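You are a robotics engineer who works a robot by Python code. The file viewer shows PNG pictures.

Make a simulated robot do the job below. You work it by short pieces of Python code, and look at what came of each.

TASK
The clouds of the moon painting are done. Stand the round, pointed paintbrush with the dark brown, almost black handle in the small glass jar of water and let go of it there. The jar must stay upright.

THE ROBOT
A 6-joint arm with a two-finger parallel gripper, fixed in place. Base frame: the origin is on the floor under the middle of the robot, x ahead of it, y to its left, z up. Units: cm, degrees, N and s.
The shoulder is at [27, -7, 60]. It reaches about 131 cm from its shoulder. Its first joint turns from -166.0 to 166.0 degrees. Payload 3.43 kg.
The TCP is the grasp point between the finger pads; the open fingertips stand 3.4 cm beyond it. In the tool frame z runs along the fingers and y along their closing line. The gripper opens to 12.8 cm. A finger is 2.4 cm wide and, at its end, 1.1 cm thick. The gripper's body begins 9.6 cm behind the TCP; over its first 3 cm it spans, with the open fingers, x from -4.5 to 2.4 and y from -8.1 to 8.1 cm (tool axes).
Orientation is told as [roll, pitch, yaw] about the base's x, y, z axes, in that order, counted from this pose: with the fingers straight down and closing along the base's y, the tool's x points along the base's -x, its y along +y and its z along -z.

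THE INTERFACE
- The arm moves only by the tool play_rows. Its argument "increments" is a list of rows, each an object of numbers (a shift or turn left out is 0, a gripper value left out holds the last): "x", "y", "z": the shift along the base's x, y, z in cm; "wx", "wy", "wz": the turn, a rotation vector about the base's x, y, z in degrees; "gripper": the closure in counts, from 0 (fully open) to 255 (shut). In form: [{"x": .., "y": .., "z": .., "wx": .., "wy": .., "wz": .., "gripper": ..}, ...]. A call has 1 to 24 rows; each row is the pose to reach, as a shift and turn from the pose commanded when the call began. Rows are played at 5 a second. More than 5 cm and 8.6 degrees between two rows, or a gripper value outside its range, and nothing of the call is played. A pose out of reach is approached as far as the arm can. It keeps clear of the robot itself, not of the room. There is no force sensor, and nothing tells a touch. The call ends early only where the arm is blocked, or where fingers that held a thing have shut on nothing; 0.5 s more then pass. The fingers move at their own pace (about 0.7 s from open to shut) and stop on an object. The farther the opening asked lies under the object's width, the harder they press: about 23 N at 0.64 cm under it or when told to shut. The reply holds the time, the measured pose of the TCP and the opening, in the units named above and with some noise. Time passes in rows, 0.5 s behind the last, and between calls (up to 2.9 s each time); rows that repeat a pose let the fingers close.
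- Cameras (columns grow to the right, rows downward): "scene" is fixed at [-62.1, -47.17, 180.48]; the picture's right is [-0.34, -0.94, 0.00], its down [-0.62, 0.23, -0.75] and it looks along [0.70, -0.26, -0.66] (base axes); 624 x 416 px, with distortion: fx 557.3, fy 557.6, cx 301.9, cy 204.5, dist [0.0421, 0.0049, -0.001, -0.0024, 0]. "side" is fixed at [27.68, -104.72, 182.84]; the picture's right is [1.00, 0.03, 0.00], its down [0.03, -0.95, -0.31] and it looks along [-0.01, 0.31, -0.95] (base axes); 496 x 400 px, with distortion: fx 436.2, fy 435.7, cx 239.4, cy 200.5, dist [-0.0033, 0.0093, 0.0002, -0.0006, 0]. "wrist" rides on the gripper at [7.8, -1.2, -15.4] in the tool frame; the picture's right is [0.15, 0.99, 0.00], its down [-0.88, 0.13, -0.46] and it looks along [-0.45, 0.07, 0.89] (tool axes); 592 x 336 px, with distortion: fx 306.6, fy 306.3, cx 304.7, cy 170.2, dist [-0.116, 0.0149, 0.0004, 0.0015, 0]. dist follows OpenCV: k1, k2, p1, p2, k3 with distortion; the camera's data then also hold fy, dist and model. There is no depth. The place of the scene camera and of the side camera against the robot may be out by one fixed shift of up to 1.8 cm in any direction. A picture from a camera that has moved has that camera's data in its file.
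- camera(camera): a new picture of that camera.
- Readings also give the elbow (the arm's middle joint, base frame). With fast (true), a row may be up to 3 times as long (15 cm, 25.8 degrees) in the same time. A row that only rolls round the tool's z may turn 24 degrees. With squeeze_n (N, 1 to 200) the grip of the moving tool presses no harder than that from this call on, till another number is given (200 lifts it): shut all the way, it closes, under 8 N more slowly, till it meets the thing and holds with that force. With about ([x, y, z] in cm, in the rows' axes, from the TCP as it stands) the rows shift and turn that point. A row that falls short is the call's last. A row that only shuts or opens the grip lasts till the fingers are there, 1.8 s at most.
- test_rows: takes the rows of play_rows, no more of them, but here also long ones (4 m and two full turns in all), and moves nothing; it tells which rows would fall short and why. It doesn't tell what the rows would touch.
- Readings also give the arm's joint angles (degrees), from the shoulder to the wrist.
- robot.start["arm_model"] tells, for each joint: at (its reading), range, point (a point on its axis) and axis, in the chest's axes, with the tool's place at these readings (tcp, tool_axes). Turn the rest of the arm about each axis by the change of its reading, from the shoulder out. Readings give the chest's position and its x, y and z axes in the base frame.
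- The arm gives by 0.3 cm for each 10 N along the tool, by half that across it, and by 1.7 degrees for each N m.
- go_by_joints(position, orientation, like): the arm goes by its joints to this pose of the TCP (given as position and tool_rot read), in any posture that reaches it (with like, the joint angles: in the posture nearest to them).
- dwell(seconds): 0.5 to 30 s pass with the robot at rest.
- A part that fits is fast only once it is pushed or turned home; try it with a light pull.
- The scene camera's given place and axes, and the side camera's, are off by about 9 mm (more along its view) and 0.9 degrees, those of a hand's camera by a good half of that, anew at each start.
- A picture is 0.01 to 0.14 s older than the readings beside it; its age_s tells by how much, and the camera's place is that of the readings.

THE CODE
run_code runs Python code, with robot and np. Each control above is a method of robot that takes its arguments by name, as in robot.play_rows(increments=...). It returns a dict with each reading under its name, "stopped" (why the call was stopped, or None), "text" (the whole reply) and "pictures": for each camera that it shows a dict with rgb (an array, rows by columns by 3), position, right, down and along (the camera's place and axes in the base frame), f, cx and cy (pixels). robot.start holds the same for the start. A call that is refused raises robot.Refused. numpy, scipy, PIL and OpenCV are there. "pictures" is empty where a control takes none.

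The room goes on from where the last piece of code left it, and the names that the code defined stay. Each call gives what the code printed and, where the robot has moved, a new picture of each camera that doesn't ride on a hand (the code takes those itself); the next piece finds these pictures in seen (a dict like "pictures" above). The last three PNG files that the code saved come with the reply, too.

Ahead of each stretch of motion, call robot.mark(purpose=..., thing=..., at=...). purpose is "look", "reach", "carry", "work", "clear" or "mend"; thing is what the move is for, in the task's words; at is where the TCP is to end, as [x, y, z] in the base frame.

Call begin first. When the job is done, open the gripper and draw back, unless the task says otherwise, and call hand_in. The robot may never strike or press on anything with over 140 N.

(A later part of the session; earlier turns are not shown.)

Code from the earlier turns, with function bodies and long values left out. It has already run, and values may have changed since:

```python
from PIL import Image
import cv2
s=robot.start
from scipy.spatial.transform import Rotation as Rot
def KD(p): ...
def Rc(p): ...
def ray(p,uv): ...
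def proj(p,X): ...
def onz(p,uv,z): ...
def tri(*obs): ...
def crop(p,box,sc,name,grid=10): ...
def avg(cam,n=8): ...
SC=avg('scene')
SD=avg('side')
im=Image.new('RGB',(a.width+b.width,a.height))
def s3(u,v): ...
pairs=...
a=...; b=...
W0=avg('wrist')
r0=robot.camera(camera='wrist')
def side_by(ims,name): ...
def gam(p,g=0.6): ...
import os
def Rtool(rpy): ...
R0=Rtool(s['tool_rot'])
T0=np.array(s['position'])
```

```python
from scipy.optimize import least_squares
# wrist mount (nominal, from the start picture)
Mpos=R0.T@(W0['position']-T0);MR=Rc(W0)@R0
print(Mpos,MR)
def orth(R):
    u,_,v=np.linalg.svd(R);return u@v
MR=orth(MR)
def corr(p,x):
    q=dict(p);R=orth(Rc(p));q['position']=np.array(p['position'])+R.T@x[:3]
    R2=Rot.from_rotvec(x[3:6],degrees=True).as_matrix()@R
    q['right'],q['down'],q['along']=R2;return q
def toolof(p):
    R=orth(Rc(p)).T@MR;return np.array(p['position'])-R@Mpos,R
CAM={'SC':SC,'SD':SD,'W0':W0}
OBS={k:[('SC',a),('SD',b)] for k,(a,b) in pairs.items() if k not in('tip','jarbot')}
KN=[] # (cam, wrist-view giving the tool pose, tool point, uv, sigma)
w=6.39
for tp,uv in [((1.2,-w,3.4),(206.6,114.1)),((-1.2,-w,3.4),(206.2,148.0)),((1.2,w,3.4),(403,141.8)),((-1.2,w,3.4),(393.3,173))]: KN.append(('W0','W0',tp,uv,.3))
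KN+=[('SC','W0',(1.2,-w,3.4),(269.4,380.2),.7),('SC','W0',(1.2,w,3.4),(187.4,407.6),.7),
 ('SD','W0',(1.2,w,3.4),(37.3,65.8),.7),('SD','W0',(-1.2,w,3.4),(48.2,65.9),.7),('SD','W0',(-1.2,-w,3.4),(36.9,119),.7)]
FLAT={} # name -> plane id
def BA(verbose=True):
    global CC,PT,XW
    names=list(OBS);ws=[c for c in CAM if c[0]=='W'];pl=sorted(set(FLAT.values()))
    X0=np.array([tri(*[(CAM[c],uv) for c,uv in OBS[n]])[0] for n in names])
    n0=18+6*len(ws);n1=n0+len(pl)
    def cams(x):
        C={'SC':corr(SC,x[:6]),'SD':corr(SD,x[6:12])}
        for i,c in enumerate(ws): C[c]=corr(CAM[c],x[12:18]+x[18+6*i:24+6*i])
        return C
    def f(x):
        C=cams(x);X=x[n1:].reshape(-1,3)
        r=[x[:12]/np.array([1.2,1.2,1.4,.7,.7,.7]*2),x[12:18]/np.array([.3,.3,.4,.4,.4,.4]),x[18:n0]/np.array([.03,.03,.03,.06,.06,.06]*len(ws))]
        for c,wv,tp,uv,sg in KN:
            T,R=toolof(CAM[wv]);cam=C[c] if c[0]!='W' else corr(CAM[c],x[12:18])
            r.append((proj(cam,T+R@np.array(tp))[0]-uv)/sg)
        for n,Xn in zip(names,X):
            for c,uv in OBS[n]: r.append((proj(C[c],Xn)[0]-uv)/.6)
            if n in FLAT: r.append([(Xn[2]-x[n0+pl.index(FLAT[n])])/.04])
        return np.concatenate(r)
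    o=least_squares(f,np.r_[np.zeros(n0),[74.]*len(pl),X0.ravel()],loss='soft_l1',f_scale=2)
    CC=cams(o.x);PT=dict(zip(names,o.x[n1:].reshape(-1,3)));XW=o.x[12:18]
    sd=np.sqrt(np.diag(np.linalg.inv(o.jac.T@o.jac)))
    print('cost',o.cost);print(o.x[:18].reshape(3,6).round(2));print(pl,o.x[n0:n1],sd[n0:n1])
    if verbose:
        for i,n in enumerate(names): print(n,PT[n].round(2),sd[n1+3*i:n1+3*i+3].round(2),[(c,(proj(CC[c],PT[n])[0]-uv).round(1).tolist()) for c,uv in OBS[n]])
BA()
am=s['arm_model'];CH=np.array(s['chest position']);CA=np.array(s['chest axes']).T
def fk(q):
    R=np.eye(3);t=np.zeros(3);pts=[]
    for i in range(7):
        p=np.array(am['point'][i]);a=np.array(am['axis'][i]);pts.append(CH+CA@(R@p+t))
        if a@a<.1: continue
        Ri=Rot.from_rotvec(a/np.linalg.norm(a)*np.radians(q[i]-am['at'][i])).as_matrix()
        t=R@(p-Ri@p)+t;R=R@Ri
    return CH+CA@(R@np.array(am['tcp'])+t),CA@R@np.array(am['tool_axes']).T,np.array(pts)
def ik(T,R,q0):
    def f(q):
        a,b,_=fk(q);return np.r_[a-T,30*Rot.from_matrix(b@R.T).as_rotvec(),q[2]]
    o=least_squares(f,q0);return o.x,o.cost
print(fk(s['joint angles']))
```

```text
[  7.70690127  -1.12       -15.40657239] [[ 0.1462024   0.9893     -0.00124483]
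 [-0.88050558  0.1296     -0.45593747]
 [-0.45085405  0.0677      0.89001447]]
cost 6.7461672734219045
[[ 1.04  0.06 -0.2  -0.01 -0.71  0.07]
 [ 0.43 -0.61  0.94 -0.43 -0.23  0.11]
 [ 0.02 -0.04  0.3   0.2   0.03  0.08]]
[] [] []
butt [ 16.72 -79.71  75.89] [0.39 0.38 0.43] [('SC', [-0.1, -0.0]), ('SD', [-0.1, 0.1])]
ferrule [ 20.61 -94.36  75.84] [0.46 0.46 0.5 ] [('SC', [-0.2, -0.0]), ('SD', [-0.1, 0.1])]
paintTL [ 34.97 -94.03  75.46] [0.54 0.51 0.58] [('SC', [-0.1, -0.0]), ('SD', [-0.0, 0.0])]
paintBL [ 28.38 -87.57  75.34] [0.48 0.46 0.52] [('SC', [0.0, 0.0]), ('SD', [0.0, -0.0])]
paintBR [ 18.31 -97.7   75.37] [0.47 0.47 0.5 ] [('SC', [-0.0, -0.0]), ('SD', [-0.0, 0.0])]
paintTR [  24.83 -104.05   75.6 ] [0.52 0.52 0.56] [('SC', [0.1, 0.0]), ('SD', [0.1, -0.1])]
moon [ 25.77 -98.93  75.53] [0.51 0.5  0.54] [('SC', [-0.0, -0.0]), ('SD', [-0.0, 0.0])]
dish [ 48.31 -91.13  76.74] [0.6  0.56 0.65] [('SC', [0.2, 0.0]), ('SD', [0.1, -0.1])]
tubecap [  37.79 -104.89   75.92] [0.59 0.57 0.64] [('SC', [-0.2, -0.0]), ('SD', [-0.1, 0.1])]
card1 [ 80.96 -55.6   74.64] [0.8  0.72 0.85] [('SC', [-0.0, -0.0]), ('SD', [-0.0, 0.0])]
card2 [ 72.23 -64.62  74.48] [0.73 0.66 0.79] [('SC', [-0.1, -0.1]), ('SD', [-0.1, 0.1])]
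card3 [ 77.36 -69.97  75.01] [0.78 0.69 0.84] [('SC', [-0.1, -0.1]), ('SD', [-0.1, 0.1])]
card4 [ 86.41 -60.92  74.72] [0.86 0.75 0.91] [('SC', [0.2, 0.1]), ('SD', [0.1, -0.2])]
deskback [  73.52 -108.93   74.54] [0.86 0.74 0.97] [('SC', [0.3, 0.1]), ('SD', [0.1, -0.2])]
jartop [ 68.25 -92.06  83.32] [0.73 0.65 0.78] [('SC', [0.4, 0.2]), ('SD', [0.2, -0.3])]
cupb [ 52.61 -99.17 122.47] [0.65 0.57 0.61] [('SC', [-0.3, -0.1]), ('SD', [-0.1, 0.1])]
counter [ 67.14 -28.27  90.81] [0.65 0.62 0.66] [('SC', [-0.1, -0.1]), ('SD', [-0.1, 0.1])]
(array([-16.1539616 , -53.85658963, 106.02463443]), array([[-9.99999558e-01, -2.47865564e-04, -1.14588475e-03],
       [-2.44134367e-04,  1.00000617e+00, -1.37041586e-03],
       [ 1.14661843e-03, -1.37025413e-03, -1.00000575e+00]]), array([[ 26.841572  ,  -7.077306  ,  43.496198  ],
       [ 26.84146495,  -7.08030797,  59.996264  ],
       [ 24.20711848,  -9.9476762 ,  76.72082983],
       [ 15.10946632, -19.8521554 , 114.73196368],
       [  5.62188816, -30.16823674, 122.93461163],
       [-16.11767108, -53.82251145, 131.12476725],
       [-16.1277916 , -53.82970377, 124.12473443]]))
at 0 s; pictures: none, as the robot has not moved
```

```python
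from scipy.spatial.transform import Slerp
bd=PT['ferrule']-PT['butt'];bd[2]=0;bd/=np.linalg.norm(bd)
def Rxz(x,z):
    z=np.array(z,float);z/=np.linalg.norm(z);x=np.array(x,float);x=x-z*(x@z);x/=np.linalg.norm(x);return np.array([x,np.cross(z,x),z]).T
Rg=Rxz(-bd,(0,0,-1));G=PT['butt']+bd*5.5;G[2]=79
qg,c=ik(G,Rg,[96,30,0,60,0,90,-20]);print(G,qg.round(1),c,fk(qg)[2].round(1))
def Rjar(h,b):
    h=np.radians(h);b=np.radians(b);return Rxz((0,0,1),(np.cos(h)*np.cos(b),np.sin(h)*np.cos(b),-np.sin(b)))
for h in(30,15,0,-15,-30):
    Rj=Rjar(h,18);tip=np.array([68.25,-92,76])-1.5*np.array([np.cos(np.radians(h)),np.sin(np.radians(h)),0])
    Tj=tip-Rj@np.array([-14,0,2.9]);Tp=Tj+Rj[:,0]*11
    q=qg;sl=Slerp([0,1],Rot.from_matrix([Rg,Rj]));print('h',h,Tj.round(1),Tp.round(1),np.degrees(Rot.from_matrix(Rj@Rg.T).magnitude()))
    for t in np.linspace(0,1,6):
        q,c=ik((G+[0,0,8])*(1-t)+Tp*t,sl(t).as_matrix(),q);print('  ',q.round(0),fk(q)[2][5].round(0))
    q,c=ik(Tj,Rj,q);print('  end',q.round(0),fk(q)[2][3:6].round(0).tolist())
print(onz(CC['SC'],(463,229),76),onz(CC['SC'],(375,167),75.2))
```

```text
[ 18.13362691 -85.0290525   79.        ] [ 96.4  26.7  -0.   74.4  -0.   78.9 -21.2] 2.345039969224077e-25 [[ 26.8  -7.1  43.5]
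 [ 26.8  -7.1  60. ]
 [ 26.  -14.8  75.3]
 [ 23.5 -36.6 109.1]
 [ 21.7 -52.7 110.5]
 [ 18.1 -85.  104.1]
 [ 18.1 -85.   97.1]]
h 30 [ 68.3 -92.   90.2] [ 71.3 -90.3 100.7] 100.05638434511687
   [ 96.  27.  -0.  65.  -0.  88. -21.] [ 18. -85. 112.]
   [ 91.  35.   0.  48.   8. 110.  -1.] [ 26. -92. 114.]
   [ 87.  48.  -0.  25.  24. 129.  27.] [ 32. -97. 114.]
   [ 84.  56.   0.  10.  50. 133.  62.] [ 37. -99. 112.]
   [ 80.  58.   0.  10.  68. 123.  88.] [  43. -100.  109.]
   [ 76.  59.   0.  10.  78. 108. 106.] [  50. -100.  107.]
  end [ 78.  60.   0.  19.  75. 110.  95.] [[38.0, -58.0, 84.0], [41.0, -72.0, 92.0], [48.0, -104.0, 98.0]]
h 15 [ 68.3 -92.   90.2] [ 71.6 -91.1 100.7] 110.11856666373338
   [ 96.  27.  -0.  65.  -0.  88. -21.] [ 18. -85. 112.]
   [ 91.  35.  -0.  49.  10. 109.   1.] [ 25. -92. 114.]
   [ 88.  44.   0.  31.  27. 123.  30.] [ 30. -97. 114.]
   [ 85.  56.   0.  10.  52. 128.  68.] [ 36. -99. 113.]
   [ 81.  54.  -0.  16.  65. 114.  89.] [ 41. -99. 111.]
   [ 76.  48.   0.  30.  73.  95. 100.] [ 49. -97. 108.]
  end [79. 45. -0. 49. 72. 92. 85.] [[36.0, -50.0, 97.0], [39.0, -66.0, 100.0], [45.0, -98.0, 98.0]]
h 0 [ 68.3 -92.   90.2] [ 71.7 -92.  100.7] 120.89155950504109
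   [ 96.  27.  -0.  65.  -0.  88. -21.] [ 18. -85. 112.]
   [ 92.  35.   0.  50.  12. 107.   3.] [ 24. -91. 114.]
   [ 89.  41.   0.  37.  30. 117.  33.] [ 29. -95. 114.]
   [ 86.  44.   0.  34.  48. 112.  61.] [ 33. -97. 112.]
   [82. 42.  0. 41. 61. 97. 81.] [ 40. -95. 110.]
   [76. 38.  0. 50. 71. 77. 96.] [ 48. -92. 108.]
  end [78. 37.  0. 64. 74. 76. 83.] [[35.0, -44.0, 103.0], [38.0, -60.0, 104.0], [44.0, -92.0, 98.0]]
h -15 [ 68.3 -92.   90.2] [ 71.6 -92.9 100.7] 132.1769101318155
   [ 96.  27.  -0.  65.  -0.  88. -21.] [ 18. -85. 112.]
   [ 93.  34.   0.  51.  14. 105.   5.] [ 23. -91. 114.]
   [ 90.  38.   0.  43.  32. 110.  35.] [ 27. -94. 113.]
   [ 87.  38.  -0.  46.  49. 101.  61.] [ 32. -94. 112.]
   [82. 35.  0. 54. 61. 83. 80.] [ 39. -91. 110.]
   [75. 31. -0. 62. 71. 60. 97.] [ 49. -87. 108.]
  end [77. 30.  0. 76. 78. 59. 82.] [[34.0, -39.0, 107.0], [38.0, -55.0, 107.0], [45.0, -86.0, 98.0]]
h -30 [ 68.3 -92.   90.2] [ 71.3 -93.7 100.7] 143.8249600479982
   [ 96.  27.  -0.  65.  -0.  88. -21.] [ 18. -85. 112.]
   [ 93.  33.   0.  53.  16. 103.   7.] [ 22. -90. 114.]
   [ 91.  35.   0.  49.  34. 103.  37.] [ 26. -92. 113.]
   [87. 33. -0. 55. 50. 90. 61.] [ 31. -91. 111.]
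   [81. 29.  0. 65. 62. 69. 81.] [ 39. -87. 109.]
   [ 72.  26.   0.  70.  70.  43. 100.] [ 51. -82. 108.]
  end [74. 25. -0. 84. 84. 42. 81.] [[35.0, -34.0, 110.0], [39.0, -50.0, 109.0], [48.0, -80.0, 98.0]]
[  23.70292916 -127.74157769   76.        ] [  57.44101712 -117.95308253   75.2       ]
at 0 s; pictures: none, as the robot has not moved
```

```python
Tc=np.array(s['position'],float);Rcm=Rtool([0,0,0]);gc=0
def mkrows(poses):
    rows=[]
    for T,R,g in poses:
        d=T-Tc;w=Rot.from_matrix(R@Rcm.T).as_rotvec(degrees=True)
        rows.append(dict(x=float(d[0]),y=float(d[1]),z=float(d[2]),wx=float(w[0]),wy=float(w[1]),wz=float(w[2]),gripper=float(g)))
    return rows
def play(poses,**kw):
    global Tc,Rcm,gc
    r=robot.play_rows(increments=mkrows(poses),**kw);Tc,Rcm,gc=poses[-1];Tc=np.array(Tc,float)
    print(r['text'],'\nstopped',r['stopped'],'cmd',Tc.round(2));return r
def ease(t): return .5-.5*np.cos(np.pi*t)
def line(T,R,g,n):
    sl=Slerp([0,1],Rot.from_matrix([Rcm,R]));T=np.array(T,float)
    return [(Tc+(T-Tc)*e,sl(min(e,1)).as_matrix(),gc+(g-gc)*e) for e in ease(np.arange(1,n+1)/n)]
def bez(ctrl,R,g,n):
    from math import comb
    C=np.array([Tc]+list(ctrl),float);m=len(C)-1;sl=Slerp([0,1],Rot.from_matrix([Rcm,R]))
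    return [(sum(comb(m,i)*e**i*(1-e)**(m-i)*C[i] for i in range(m+1)),sl(min(e,1)).as_matrix(),gc+(g-gc)*e) for e in ease(np.arange(1,n+1)/n)]
A=np.array([G[0],G[1],92.])
ps=bez([[8,-76,103],A],Rg,175,18)
print(np.linalg.norm(np.diff([p[0] for p in ps],axis=0),axis=1).max())
print(robot.test_rows(increments=mkrows(ps))['text'])
robot.mark(purpose='reach',thing='round, pointed paintbrush with the dark brown handle',at=[float(v) for v in G])
r=play(ps)
W1=avg('wrist');crop(W1,(0,0,592,336),3,'a.png',20)
```

```text
4.390179236972749
every row is in reach
time_s: 4.9
position: [18.05, -84.93, 92.14]
tool_rot: [-0.2, 0.2, -75.3]
width: 3.94
joint angles: [96.6, 26.9, 0.0, 58.2, -0.2, 94.9, -21.3]
elbow: [23.71, -36.81, 108.99]
joints allow a turn about the tool's z of: [190.0, -150.0]
chest position: [27.13, -0.16, 59.95]
chest axes: [[1.0, 0.0, -0.001], [0.0, 1.0, 0.0031], [0.001, -0.0031, 1.0]] 
stopped None cmd [ 18.13 -85.03  92.  ]
at 5 s; pictures: scene, side, a.png
```

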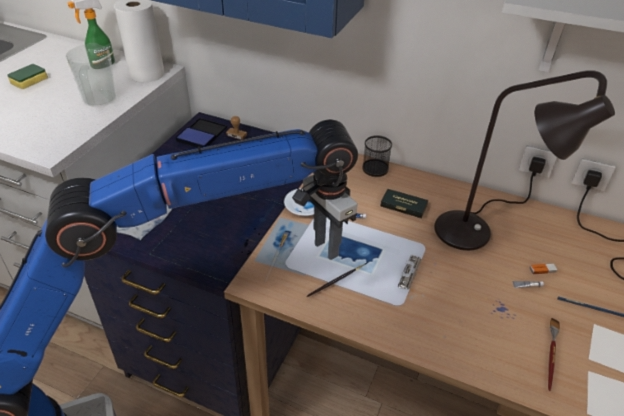

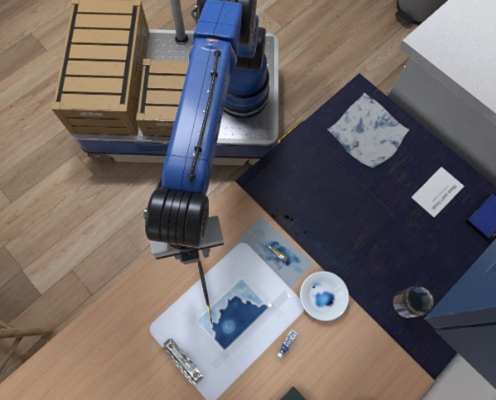

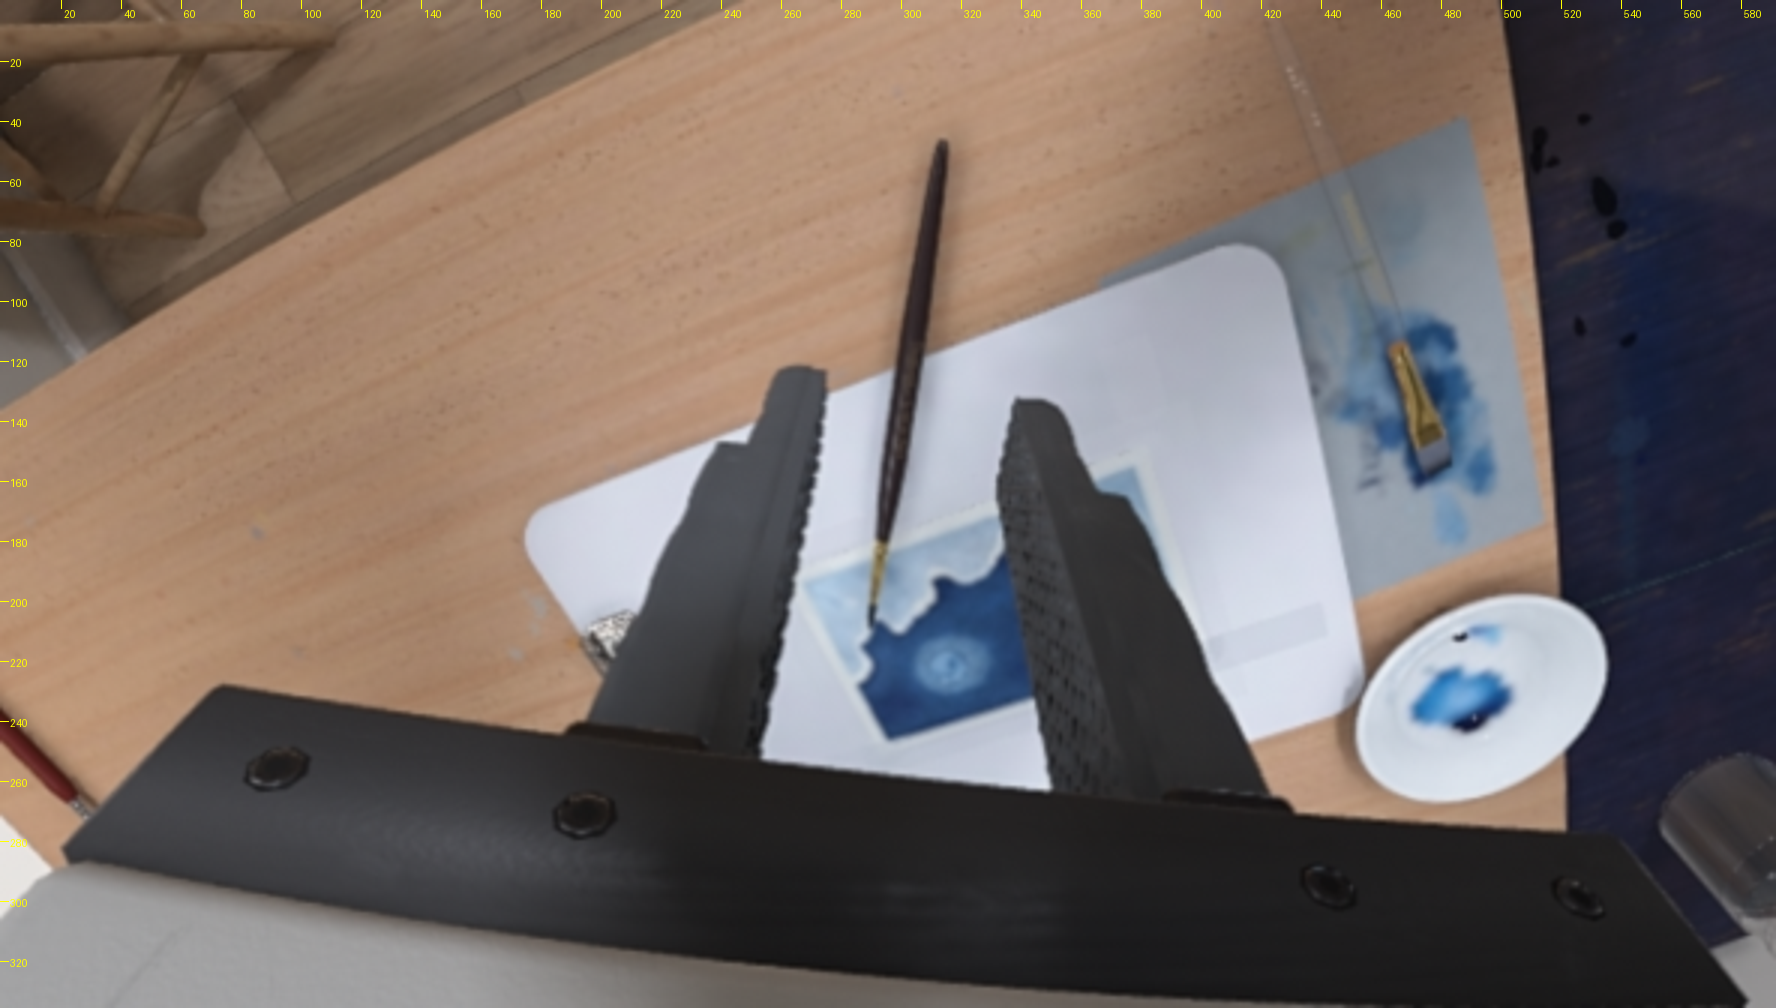

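```python
for i in range(4):
    p=robot.camera(camera='wrist')['pictures']['wrist'];print(p['position'],p['along'],p['right'])
print(toolof(W1),r['position'],Rtool(r['tool_rot']))
SC1=avg('scene');SD1=avg('side')
crop(gam(SC1),(295,215,355,270),16,'a.png')
crop(W1,(250,35,400,255),6,'b.png')
side_by([crop(SC1,(220,180,330,310),6,'c.png'),crop(SD1,(225,170,355,330),6,'c.png')],'c.png')
T1,R1=toolof(W1)
for sy in(-1,1):
  for sx in(1,-1):
    for dy in (0,1.1):
      X=T1+R1@np.array([sx*1.2,sy*(1.97+dy),3.4])
      print(sx,sy,dy,proj(corr(W1,XW),X).round(1),proj(CC['SC'],X).round(1))
for n in PT: print(n,proj(corr(W1,XW),PT[n]).round(1))
```

```text
[ 15.12 -77.58 107.62] [ 0.1733 -0.4176 -0.8919] [ 0.9202  0.3914 -0.0044]
[ 15.12 -77.58 107.62] [ 0.1733 -0.4176 -0.8919] [ 0.9202  0.3914 -0.0044]
[ 15.12 -77.58 107.62] [ 0.1733 -0.4176 -0.8919] [ 0.9202  0.3914 -0.0044]
[ 15.12 -77.58 107.62] [ 0.1733 -0.4176 -0.8919] [ 0.9202  0.3914 -0.0044]
(array([ 18.04506175, -84.7275228 ,  92.18076001]), array([[-0.25257325,  0.9675537 , -0.00682537],
       [ 0.96757183,  0.25259014,  0.00172373],
       [ 0.00339182, -0.00616866, -0.99997522]])) [18.05, -84.93, 92.14] [[-0.2537564   0.96725877 -0.00426217]
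 [ 0.96726186  0.25376818  0.00249059]
 [ 0.00349065 -0.00349063 -0.99998782]]
1 -1 0 [[275.9 123.1]] [[326.4 256.9]]
1 -1 1.1 [[258.7 120.7]] [[329.4 259.9]]
-1 -1 0 [[272.1 157.1]] [[334.9 252.5]]
-1 -1 1.1 [[255.7 154.9]] [[337.8 255.4]]
1 1 0 [[337.2 131.7]] [[316.1 246.6]]
1 1 1.1 [[353.9 134.1]] [[313.2 243.8]]
-1 1 0 [[330.3 164.9]] [[324.4 242.4]]
-1 1 1.1 [[346.2 167. ]] [[321.6 239.6]]
butt [[313.   45.6]]
ferrule [[293.  180.6]]
paintTL [[398.3 215.8]]
paintBL [[378.3 154.3]]
paintBR [[265.5 194.2]]
paintTR [[295.1 248.2]]
moon [[317.1 222. ]]
dish [[495.9 236. ]]
tubecap [[376.1 280.4]]
card1 [[850.5  94.1]]
card2 [[722.5 130.5]]
card3 [[712.5 176.3]]
card4 [[812.4 146.3]]
deskback [[524.5 334.6]]
jartop [[613.7 309.1]]
cupb [[12688776.4 18414698.2]]
counter [[ 37830048.9 -16660730.4]]
at 5 s; pictures: a.png, b.png, c.png
```

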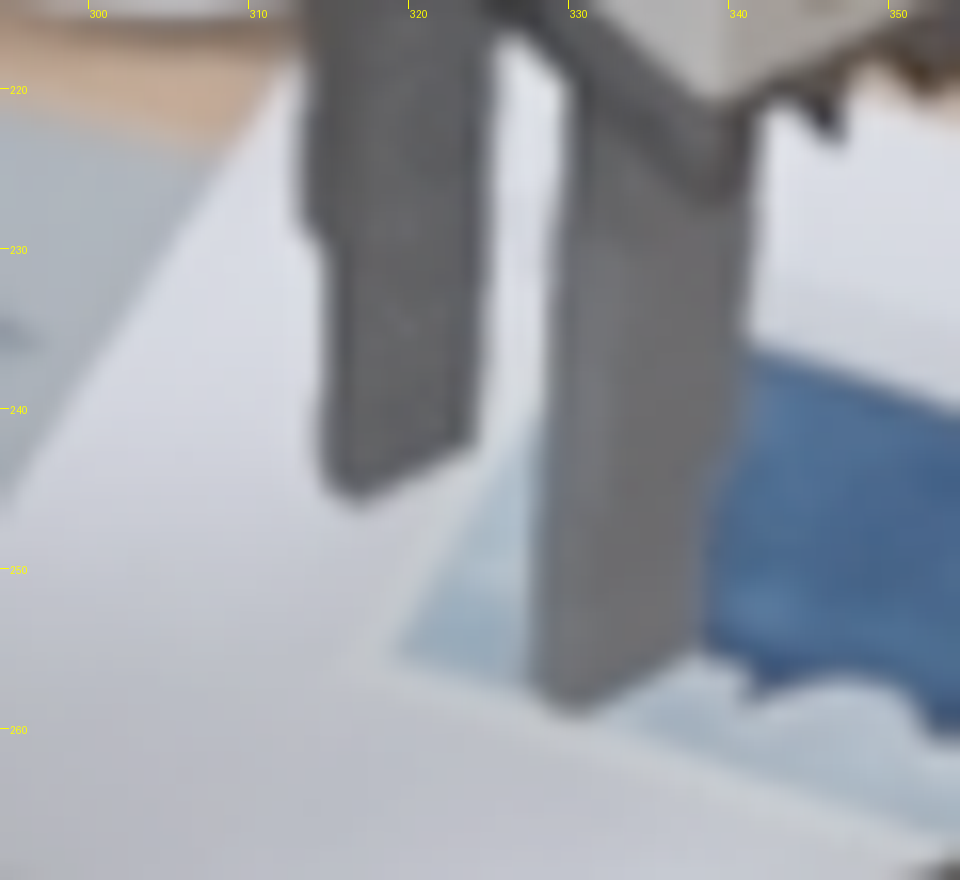

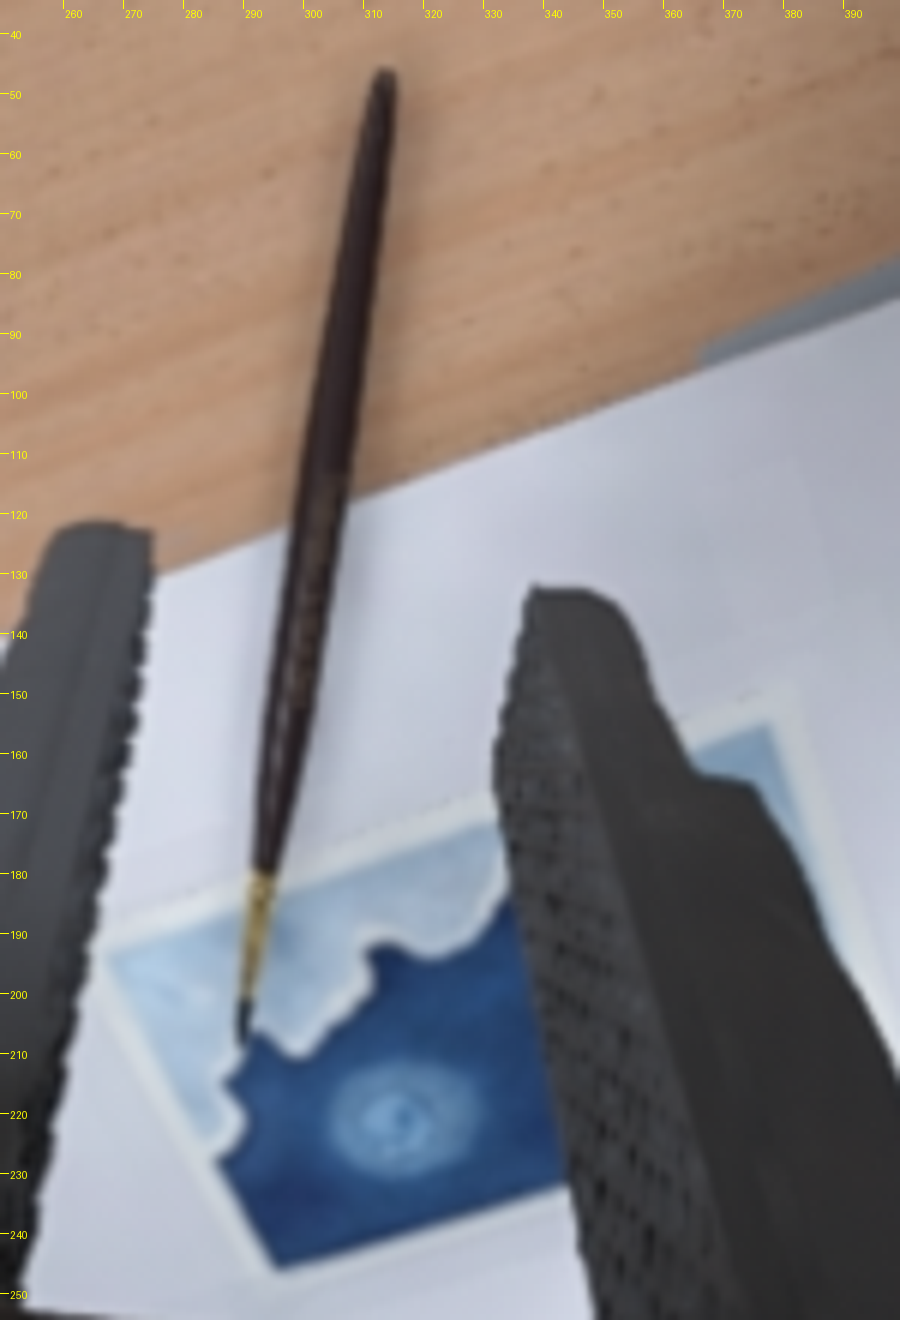

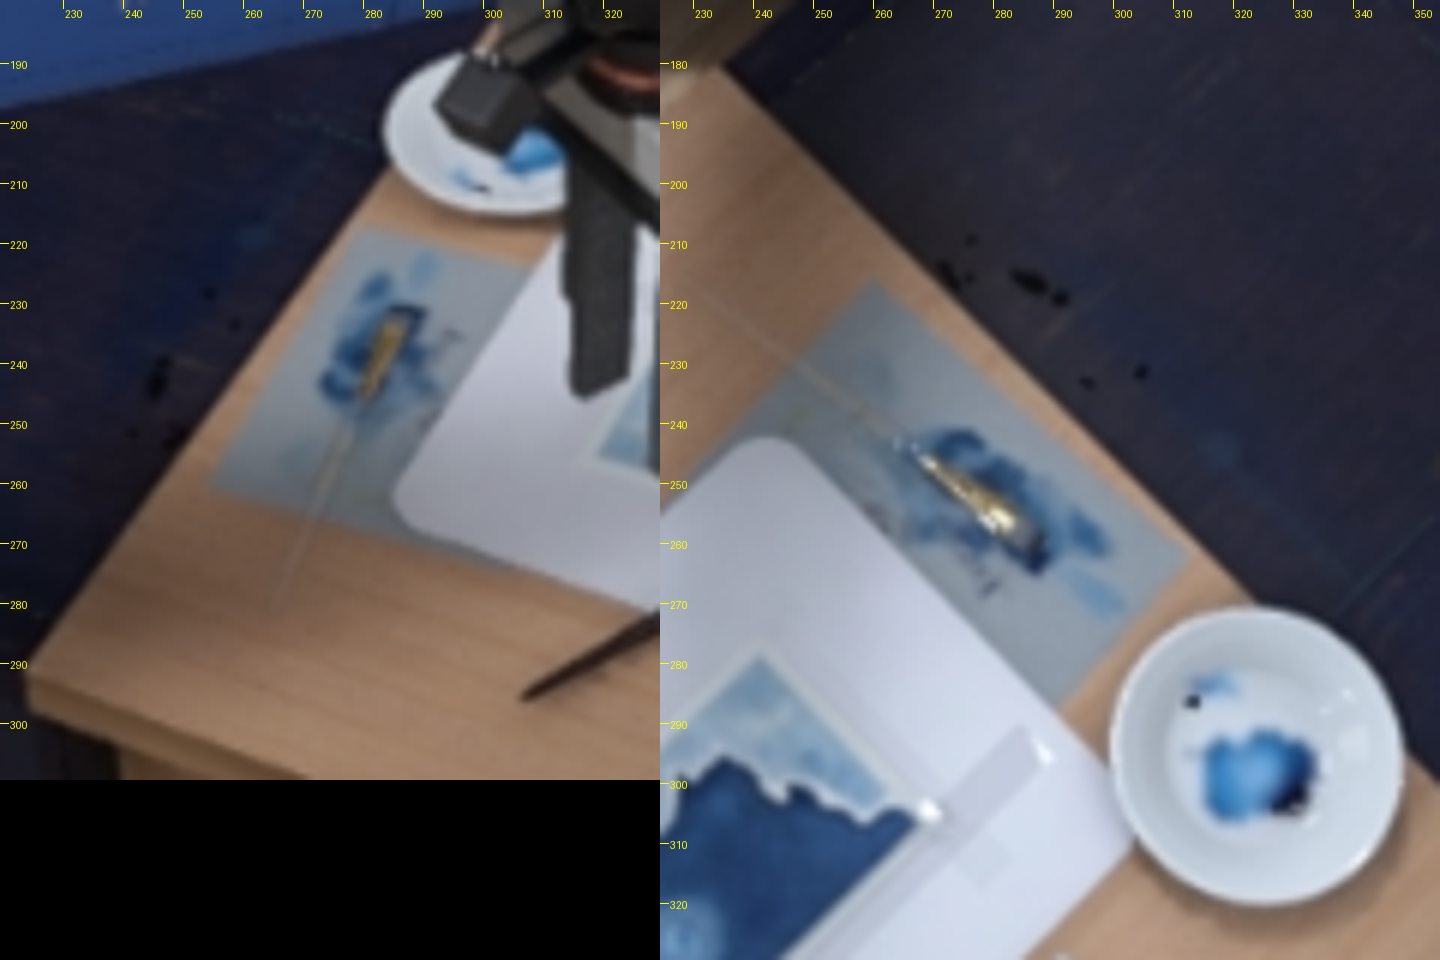

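```python
import inspect
def cr(box,sc): return lambda x,y:(box[0]+x/sc-.5,box[1]+y/sc-.5)
CAM['W1']=W1
b=cr((250,35),6);c1=cr((220,180),6);c2=lambda x,y:cr((225,170),6)(x-660,y)
for n,uv in dict(butt=b(386,68),ferrule=b(263,873),paintBL=b(771,720),paintBR=b(102,958),paintTR=b(276,1273),moon=b(405,1118)).items(): OBS[n].append(('W1',uv))
OBS['towel1']=[('SC',c1(210,487)),('SD',c2(872,280)),('W1',s3(1467,116))]
OBS['towel2']=[('SC',c1(357,226)),('SD',c2(1192,556)),('W1',s3(1545,522))]
OBS['dot']=[('SC',c1(483,188)),('SD',c2(1192,702)),('W1',s3(1460,636))]
OBS['sp1']=[('SC',c1(209,294)),('SD',c2(1141,372)),('W1',s3(1628,340))]
OBS['sp2']=[('SC',c1(235,325)),('SD',c2(1087,383)),('W1',s3(1580,326))]
OBS['sp3']=[('SC',c1(156,384)),('SD',c2(1028,281)),('W1',s3(1604,196))]
OBS['deskfront']=[('SC',c1(24,668)),('SD',c2(721,65))]
OBS['tip']=[('SC',(367,262)),('SD',(211.7,323.5)),('W1',b(241,1050))]
for n in('towel1','towel2','deskfront','deskback'): FLAT[n]='desk'
for n in('sp1','sp2','sp3','card1','card2','card3','card4'): FLAT[n]='cab'
for n in('paintTL','paintBL','paintBR','paintTR','moon'): FLAT[n]='paint'
KN+=[('SC','W1',(1.2,1.99,3.4),(316.8,246.5),.7),('SC','W1',(-1.2,1.99,3.4),(324.5,242.4),.7)]
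def BA(verbose=True):
    global CC,PT,XW
    names=list(OBS);ws=[c for c in CAM if c[0]=='W'];pl=sorted(set(FLAT.values()))
    X0=np.array([PT[n] if n in PT else tri(*[(CC.get(c,CAM[c]),uv) for c,uv in OBS[n]])[0] for n in names])
    n0=18+6*len(ws);n1=n0+len(pl)
    def cams(x):
        C={'SC':corr(SC,x[:6]),'SD':corr(SD,x[6:12])};TP={}
        for i,c in enumerate(ws):
            q=corr(CAM[c],x[18+6*i:24+6*i]);TP[c]=toolof(q);C[c]=corr(q,x[12:18])
        return C,TP
    by={c:([i for i,n in enumerate(names) for cc,uv in OBS[n] if cc==c],np.array([uv for n in names for cc,uv in OBS[n] if cc==c])) for c in CAM}
    def f(x):
        C,TP=cams(x);X=x[n1:].reshape(-1,3)
        r=[x[:12]/np.array([1.2,1.2,1.4,.7,.7,.7]*2),x[12:18]/np.array([.3,.3,.4,.4,.4,.4]),x[18:n0]/np.array([.1,.1,.1,.15,.15,.15]*len(ws))]
        for c,wv,tp,uv,sg in KN:
            T,R=TP[wv];r.append((proj(C[c],T+R@np.array(tp))[0]-uv)/sg)
        for c,(ii,uv) in by.items():
            if ii: r.append((proj(C[c],X[ii])-uv).ravel()/.6)
        r.append([(Xn[2]-x[n0+pl.index(FLAT[n])])/.04 for n,Xn in zip(names,X) if n in FLAT])
        return np.concatenate(r)
    o=least_squares(f,np.r_[np.zeros(n0),[75.]*len(pl),X0.ravel()],loss='soft_l1',f_scale=2)
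    CC,TP=cams(o.x);PT=dict(zip(names,o.x[n1:].reshape(-1,3)));XW=o.x[12:18]
    sd=np.sqrt(np.diag(np.linalg.inv(o.jac.T@o.jac)))
    print('cost',o.cost);print(o.x[:n0].reshape(-1,6).round(2));print(pl,o.x[n0:n1],sd[n0:n1]);print({k:v[0].round(2) for k,v in TP.items()})
    if verbose:
        for i,n in enumerate(names):
            if n[0]!='_': print(n,PT[n].round(2),sd[n1+3*i:n1+3*i+3].round(2),[(c,(proj(CC[c],PT[n])[0]-uv).round(1).tolist()) for c,uv in OBS[n]])
    return TP
Mpos=np.array([7.8,-1.2,-15.4])
TP=BA()
bd=PT['ferrule']-PT['butt'];bd/=np.linalg.norm(bd);print(bd,PT['butt']+5.5*bd)
print([onz(CC['W1'],uv,75.3).round(2) for uv in(b(160,577),b(350,505),b(700,372))])
```

```text
cost 14.076276963816483
[[ 0.77  0.03 -0.23 -0.03 -0.82  0.06]
 [ 1.21 -0.24  0.7  -0.56  0.03  0.04]
 [-0.07 -0.01  0.34  0.37 -0.37  0.06]
 [-0.    0.01  0.04  0.01  0.01 -0.01]
 [-0.03  0.   -0.03  0.02 -0.05  0.01]]
['cab', 'desk', 'paint'] [74.62834806 74.7930317  75.22308587] [0.25742432 0.24146127 0.21583964]
{'W0': array([-15.72, -54.  , 105.83]), 'W1': array([ 18.13, -84.79,  92.22])}
butt [ 16.98 -79.79  75.7 ] [0.14 0.14 0.28] [('SC', [-0.1, -0.1]), ('SD', [-0.0, 0.1]), ('W1', [-0.0, -0.0])]
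ferrule [ 20.87 -94.49  75.6 ] [0.17 0.2  0.27] [('SC', [-0.2, 0.0]), ('SD', [-0.1, 0.1]), ('W1', [-0.0, 0.0])]
paintTL [ 35.28 -94.18  75.22] [0.24 0.22 0.22] [('SC', [-0.1, 0.0]), ('SD', [-0.0, 0.1])]
paintBL [ 28.64 -87.7   75.22] [0.19 0.17 0.22] [('SC', [0.1, -0.2]), ('SD', [-0.1, 0.0]), ('W1', [0.0, -0.1])]
paintBR [ 18.63 -97.84  75.22] [0.17 0.2  0.22] [('SC', [-0.1, -0.4]), ('SD', [0.2, 0.0]), ('W1', [-0.3, -0.1])]
paintTR [  25.15 -104.23   75.23] [0.19 0.23 0.22] [('SC', [-0.0, 0.3]), ('SD', [0.3, -0.0]), ('W1', [-0.1, 0.1])]
moon [ 26.05 -99.08  75.22] [0.19 0.21 0.22] [('SC', [-0.1, 0.2]), ('SD', [0.0, 0.1]), ('W1', [0.0, 0.1])]
dish [ 48.63 -91.27  76.56] [0.3  0.23 0.36] [('SC', [0.1, 0.0]), ('SD', [0.1, -0.1])]
tubecap [  38.1  -105.07   75.73] [0.27 0.25 0.36] [('SC', [-0.3, -0.0]), ('SD', [-0.1, 0.2])]
card1 [ 81.2  -55.73  74.63] [0.47 0.29 0.26] [('SC', [0.0, -0.2]), ('SD', [-0.1, -0.1])]
card2 [ 72.4  -64.78  74.62] [0.41 0.26 0.26] [('SC', [0.0, -0.5]), ('SD', [-0.2, -0.1])]
card3 [ 77.81 -70.07  74.63] [0.43 0.27 0.26] [('SC', [-0.3, 0.3]), ('SD', [0.1, 0.3])]
card4 [ 86.7  -61.05  74.63] [0.5  0.3  0.26] [('SC', [0.2, 0.1]), ('SD', [0.1, -0.2])]
deskback [  73.61 -109.05   74.79] [0.42 0.31 0.25] [('SC', [0.3, -0.4]), ('SD', [-0.1, -0.2])]
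jartop [ 68.6  -92.23  83.17] [0.4  0.26 0.39] [('SC', [0.4, 0.1]), ('SD', [0.2, -0.3])]
cupb [ 53.2  -99.42 122.28] [0.37 0.28 0.31] [('SC', [-0.3, -0.1]), ('SD', [-0.1, 0.2])]
counter [ 67.58 -28.27  90.63] [0.39 0.31 0.37] [('SC', [-0.2, -0.2]), ('SD', [-0.1, 0.2])]
towel1 [ 33.07 -71.56  74.8 ] [0.2  0.16 0.24] [('SC', [-0.7, -0.0]), ('SD', [0.4, 0.1]), ('W1', [-0.3, 0.0])]
towel2 [ 46.44 -83.02  74.79] [0.28 0.19 0.24] [('SC', [0.3, -0.1]), ('SD', [-0.0, 0.0]), ('W1', [0.1, -0.1])]
dot [ 46.23 -89.09  75.27] [0.29 0.2  0.28] [('SC', [-0.0, 0.5]), ('SD', [-0.1, 0.1]), ('W1', [0.2, 0.2])]
sp1 [ 44.45 -75.19  74.63] [0.26 0.18 0.26] [('SC', [0.2, 0.3]), ('SD', [-0.0, 0.1]), ('W1', [0.2, 0.0])]
sp2 [ 42.15 -75.67  74.63] [0.25 0.17 0.26] [('SC', [0.1, 0.3]), ('SD', [-0.1, -0.2]), ('W1', [0.1, 0.2])]
sp3 [ 39.73 -71.33  74.63] [0.23 0.17 0.26] [('SC', [0.2, 0.4]), ('SD', [0.3, 0.1]), ('W1', [0.1, -0.1])]
deskfront [ 26.09 -61.81  74.79] [0.21 0.18 0.24] [('SC', [0.1, -0.1]), ('SD', [-0.1, -0.1])]
tip [ 22.08 -98.58  75.54] [0.18 0.22 0.27] [('SC', [0.7, -0.2]), ('SD', [-0.2, -0.1]), ('W1', [0.2, -0.2])]
[ 0.25633987 -0.96656674 -0.00621326] [ 18.38658873 -85.10891914  75.6651645 ]
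[array([ 16.81, -89.61,  75.3 ]), array([ 19.48, -86.97,  75.3 ]), array([ 24.15, -82.27,  75.3 ])]
at 5 s; pictures: none, as the robot has not moved
```

```python
robot.mark(purpose='reach',thing='round, pointed paintbrush with the dark brown handle',at=[18.4,-85.0,78.6])
r=play(line([18.38,-85.03,81.6],Rg,200,6))
W2=avg('wrist');crop(W2,(0,0,592,336),3,'a.png',20);print(toolof(W2))
SC2=avg('scene');crop(gam(SC2),(290,245,370,310),14,'b.png')
crop(W2,(215,40,430,275),5,'c.png')
for n in PT: print(n,proj(corr(W2,XW),PT[n]).round(1))
```

```text
time_s: 6.4
position: [18.23, -84.94, 81.64]
tool_rot: [0.1, 0.2, -75.3]
width: 2.73
joint angles: [96.6, 26.2, 0.0, 71.8, 0.1, 82.2, -21.2]
elbow: [23.73, -36.26, 109.34]
joints allow a turn about the tool's z of: [190.0, -150.0]
chest position: [27.13, -0.16, 59.95]
chest axes: [[1.0, 0.0, -0.001], [0.0, 1.0, 0.0031], [0.001, -0.0031, 1.0]] 
stopped None cmd [ 18.38 -85.03  81.6 ]
(array([ 18.19177811, -84.91700769,  81.66675465]), array([[-2.51632000e-01,  9.67822976e-01, -1.51887265e-04],
       [ 9.67812822e-01,  2.51630073e-01,  4.54391126e-03],
       [ 4.43592112e-03,  9.96395037e-04, -9.99989665e-01]]))
butt [[317.5  57.5]]
ferrule [[289.2 236.9]]
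paintTL [[424.6 274.5]]
paintBL [[403.8 203.6]]
paintBR [[253.7 252.7]]
paintTR [[292.9 311.5]]
moon [[320.7 283.1]]
dish [[542.3 294.4]]
tubecap [[392.4 344.8]]
card1 [[1443.7   83.7]]
card2 [[883.3 160.7]]
card3 [[827.5 215.4]]
card4 [[1157.   181.7]]
deskback [[555.2 386. ]]
jartop [[679.8 377.2]]
cupb [[-58212.9 -92641.8]]
counter [[-1698499.3   632372. ]]
towel1 [[560.9  48.2]]
towel2 [[573.3 220.5]]
dot [[534.5 266.6]]
sp1 [[615.8 146.1]]
sp2 [[597.5 140.9]]
sp3 [[614.1  84.6]]
deskfront [[ 571.3 -145.4]]
tip [[285.2 271.1]]
at 6 s; pictures: scene, side, a.png, b.png, c.png
```

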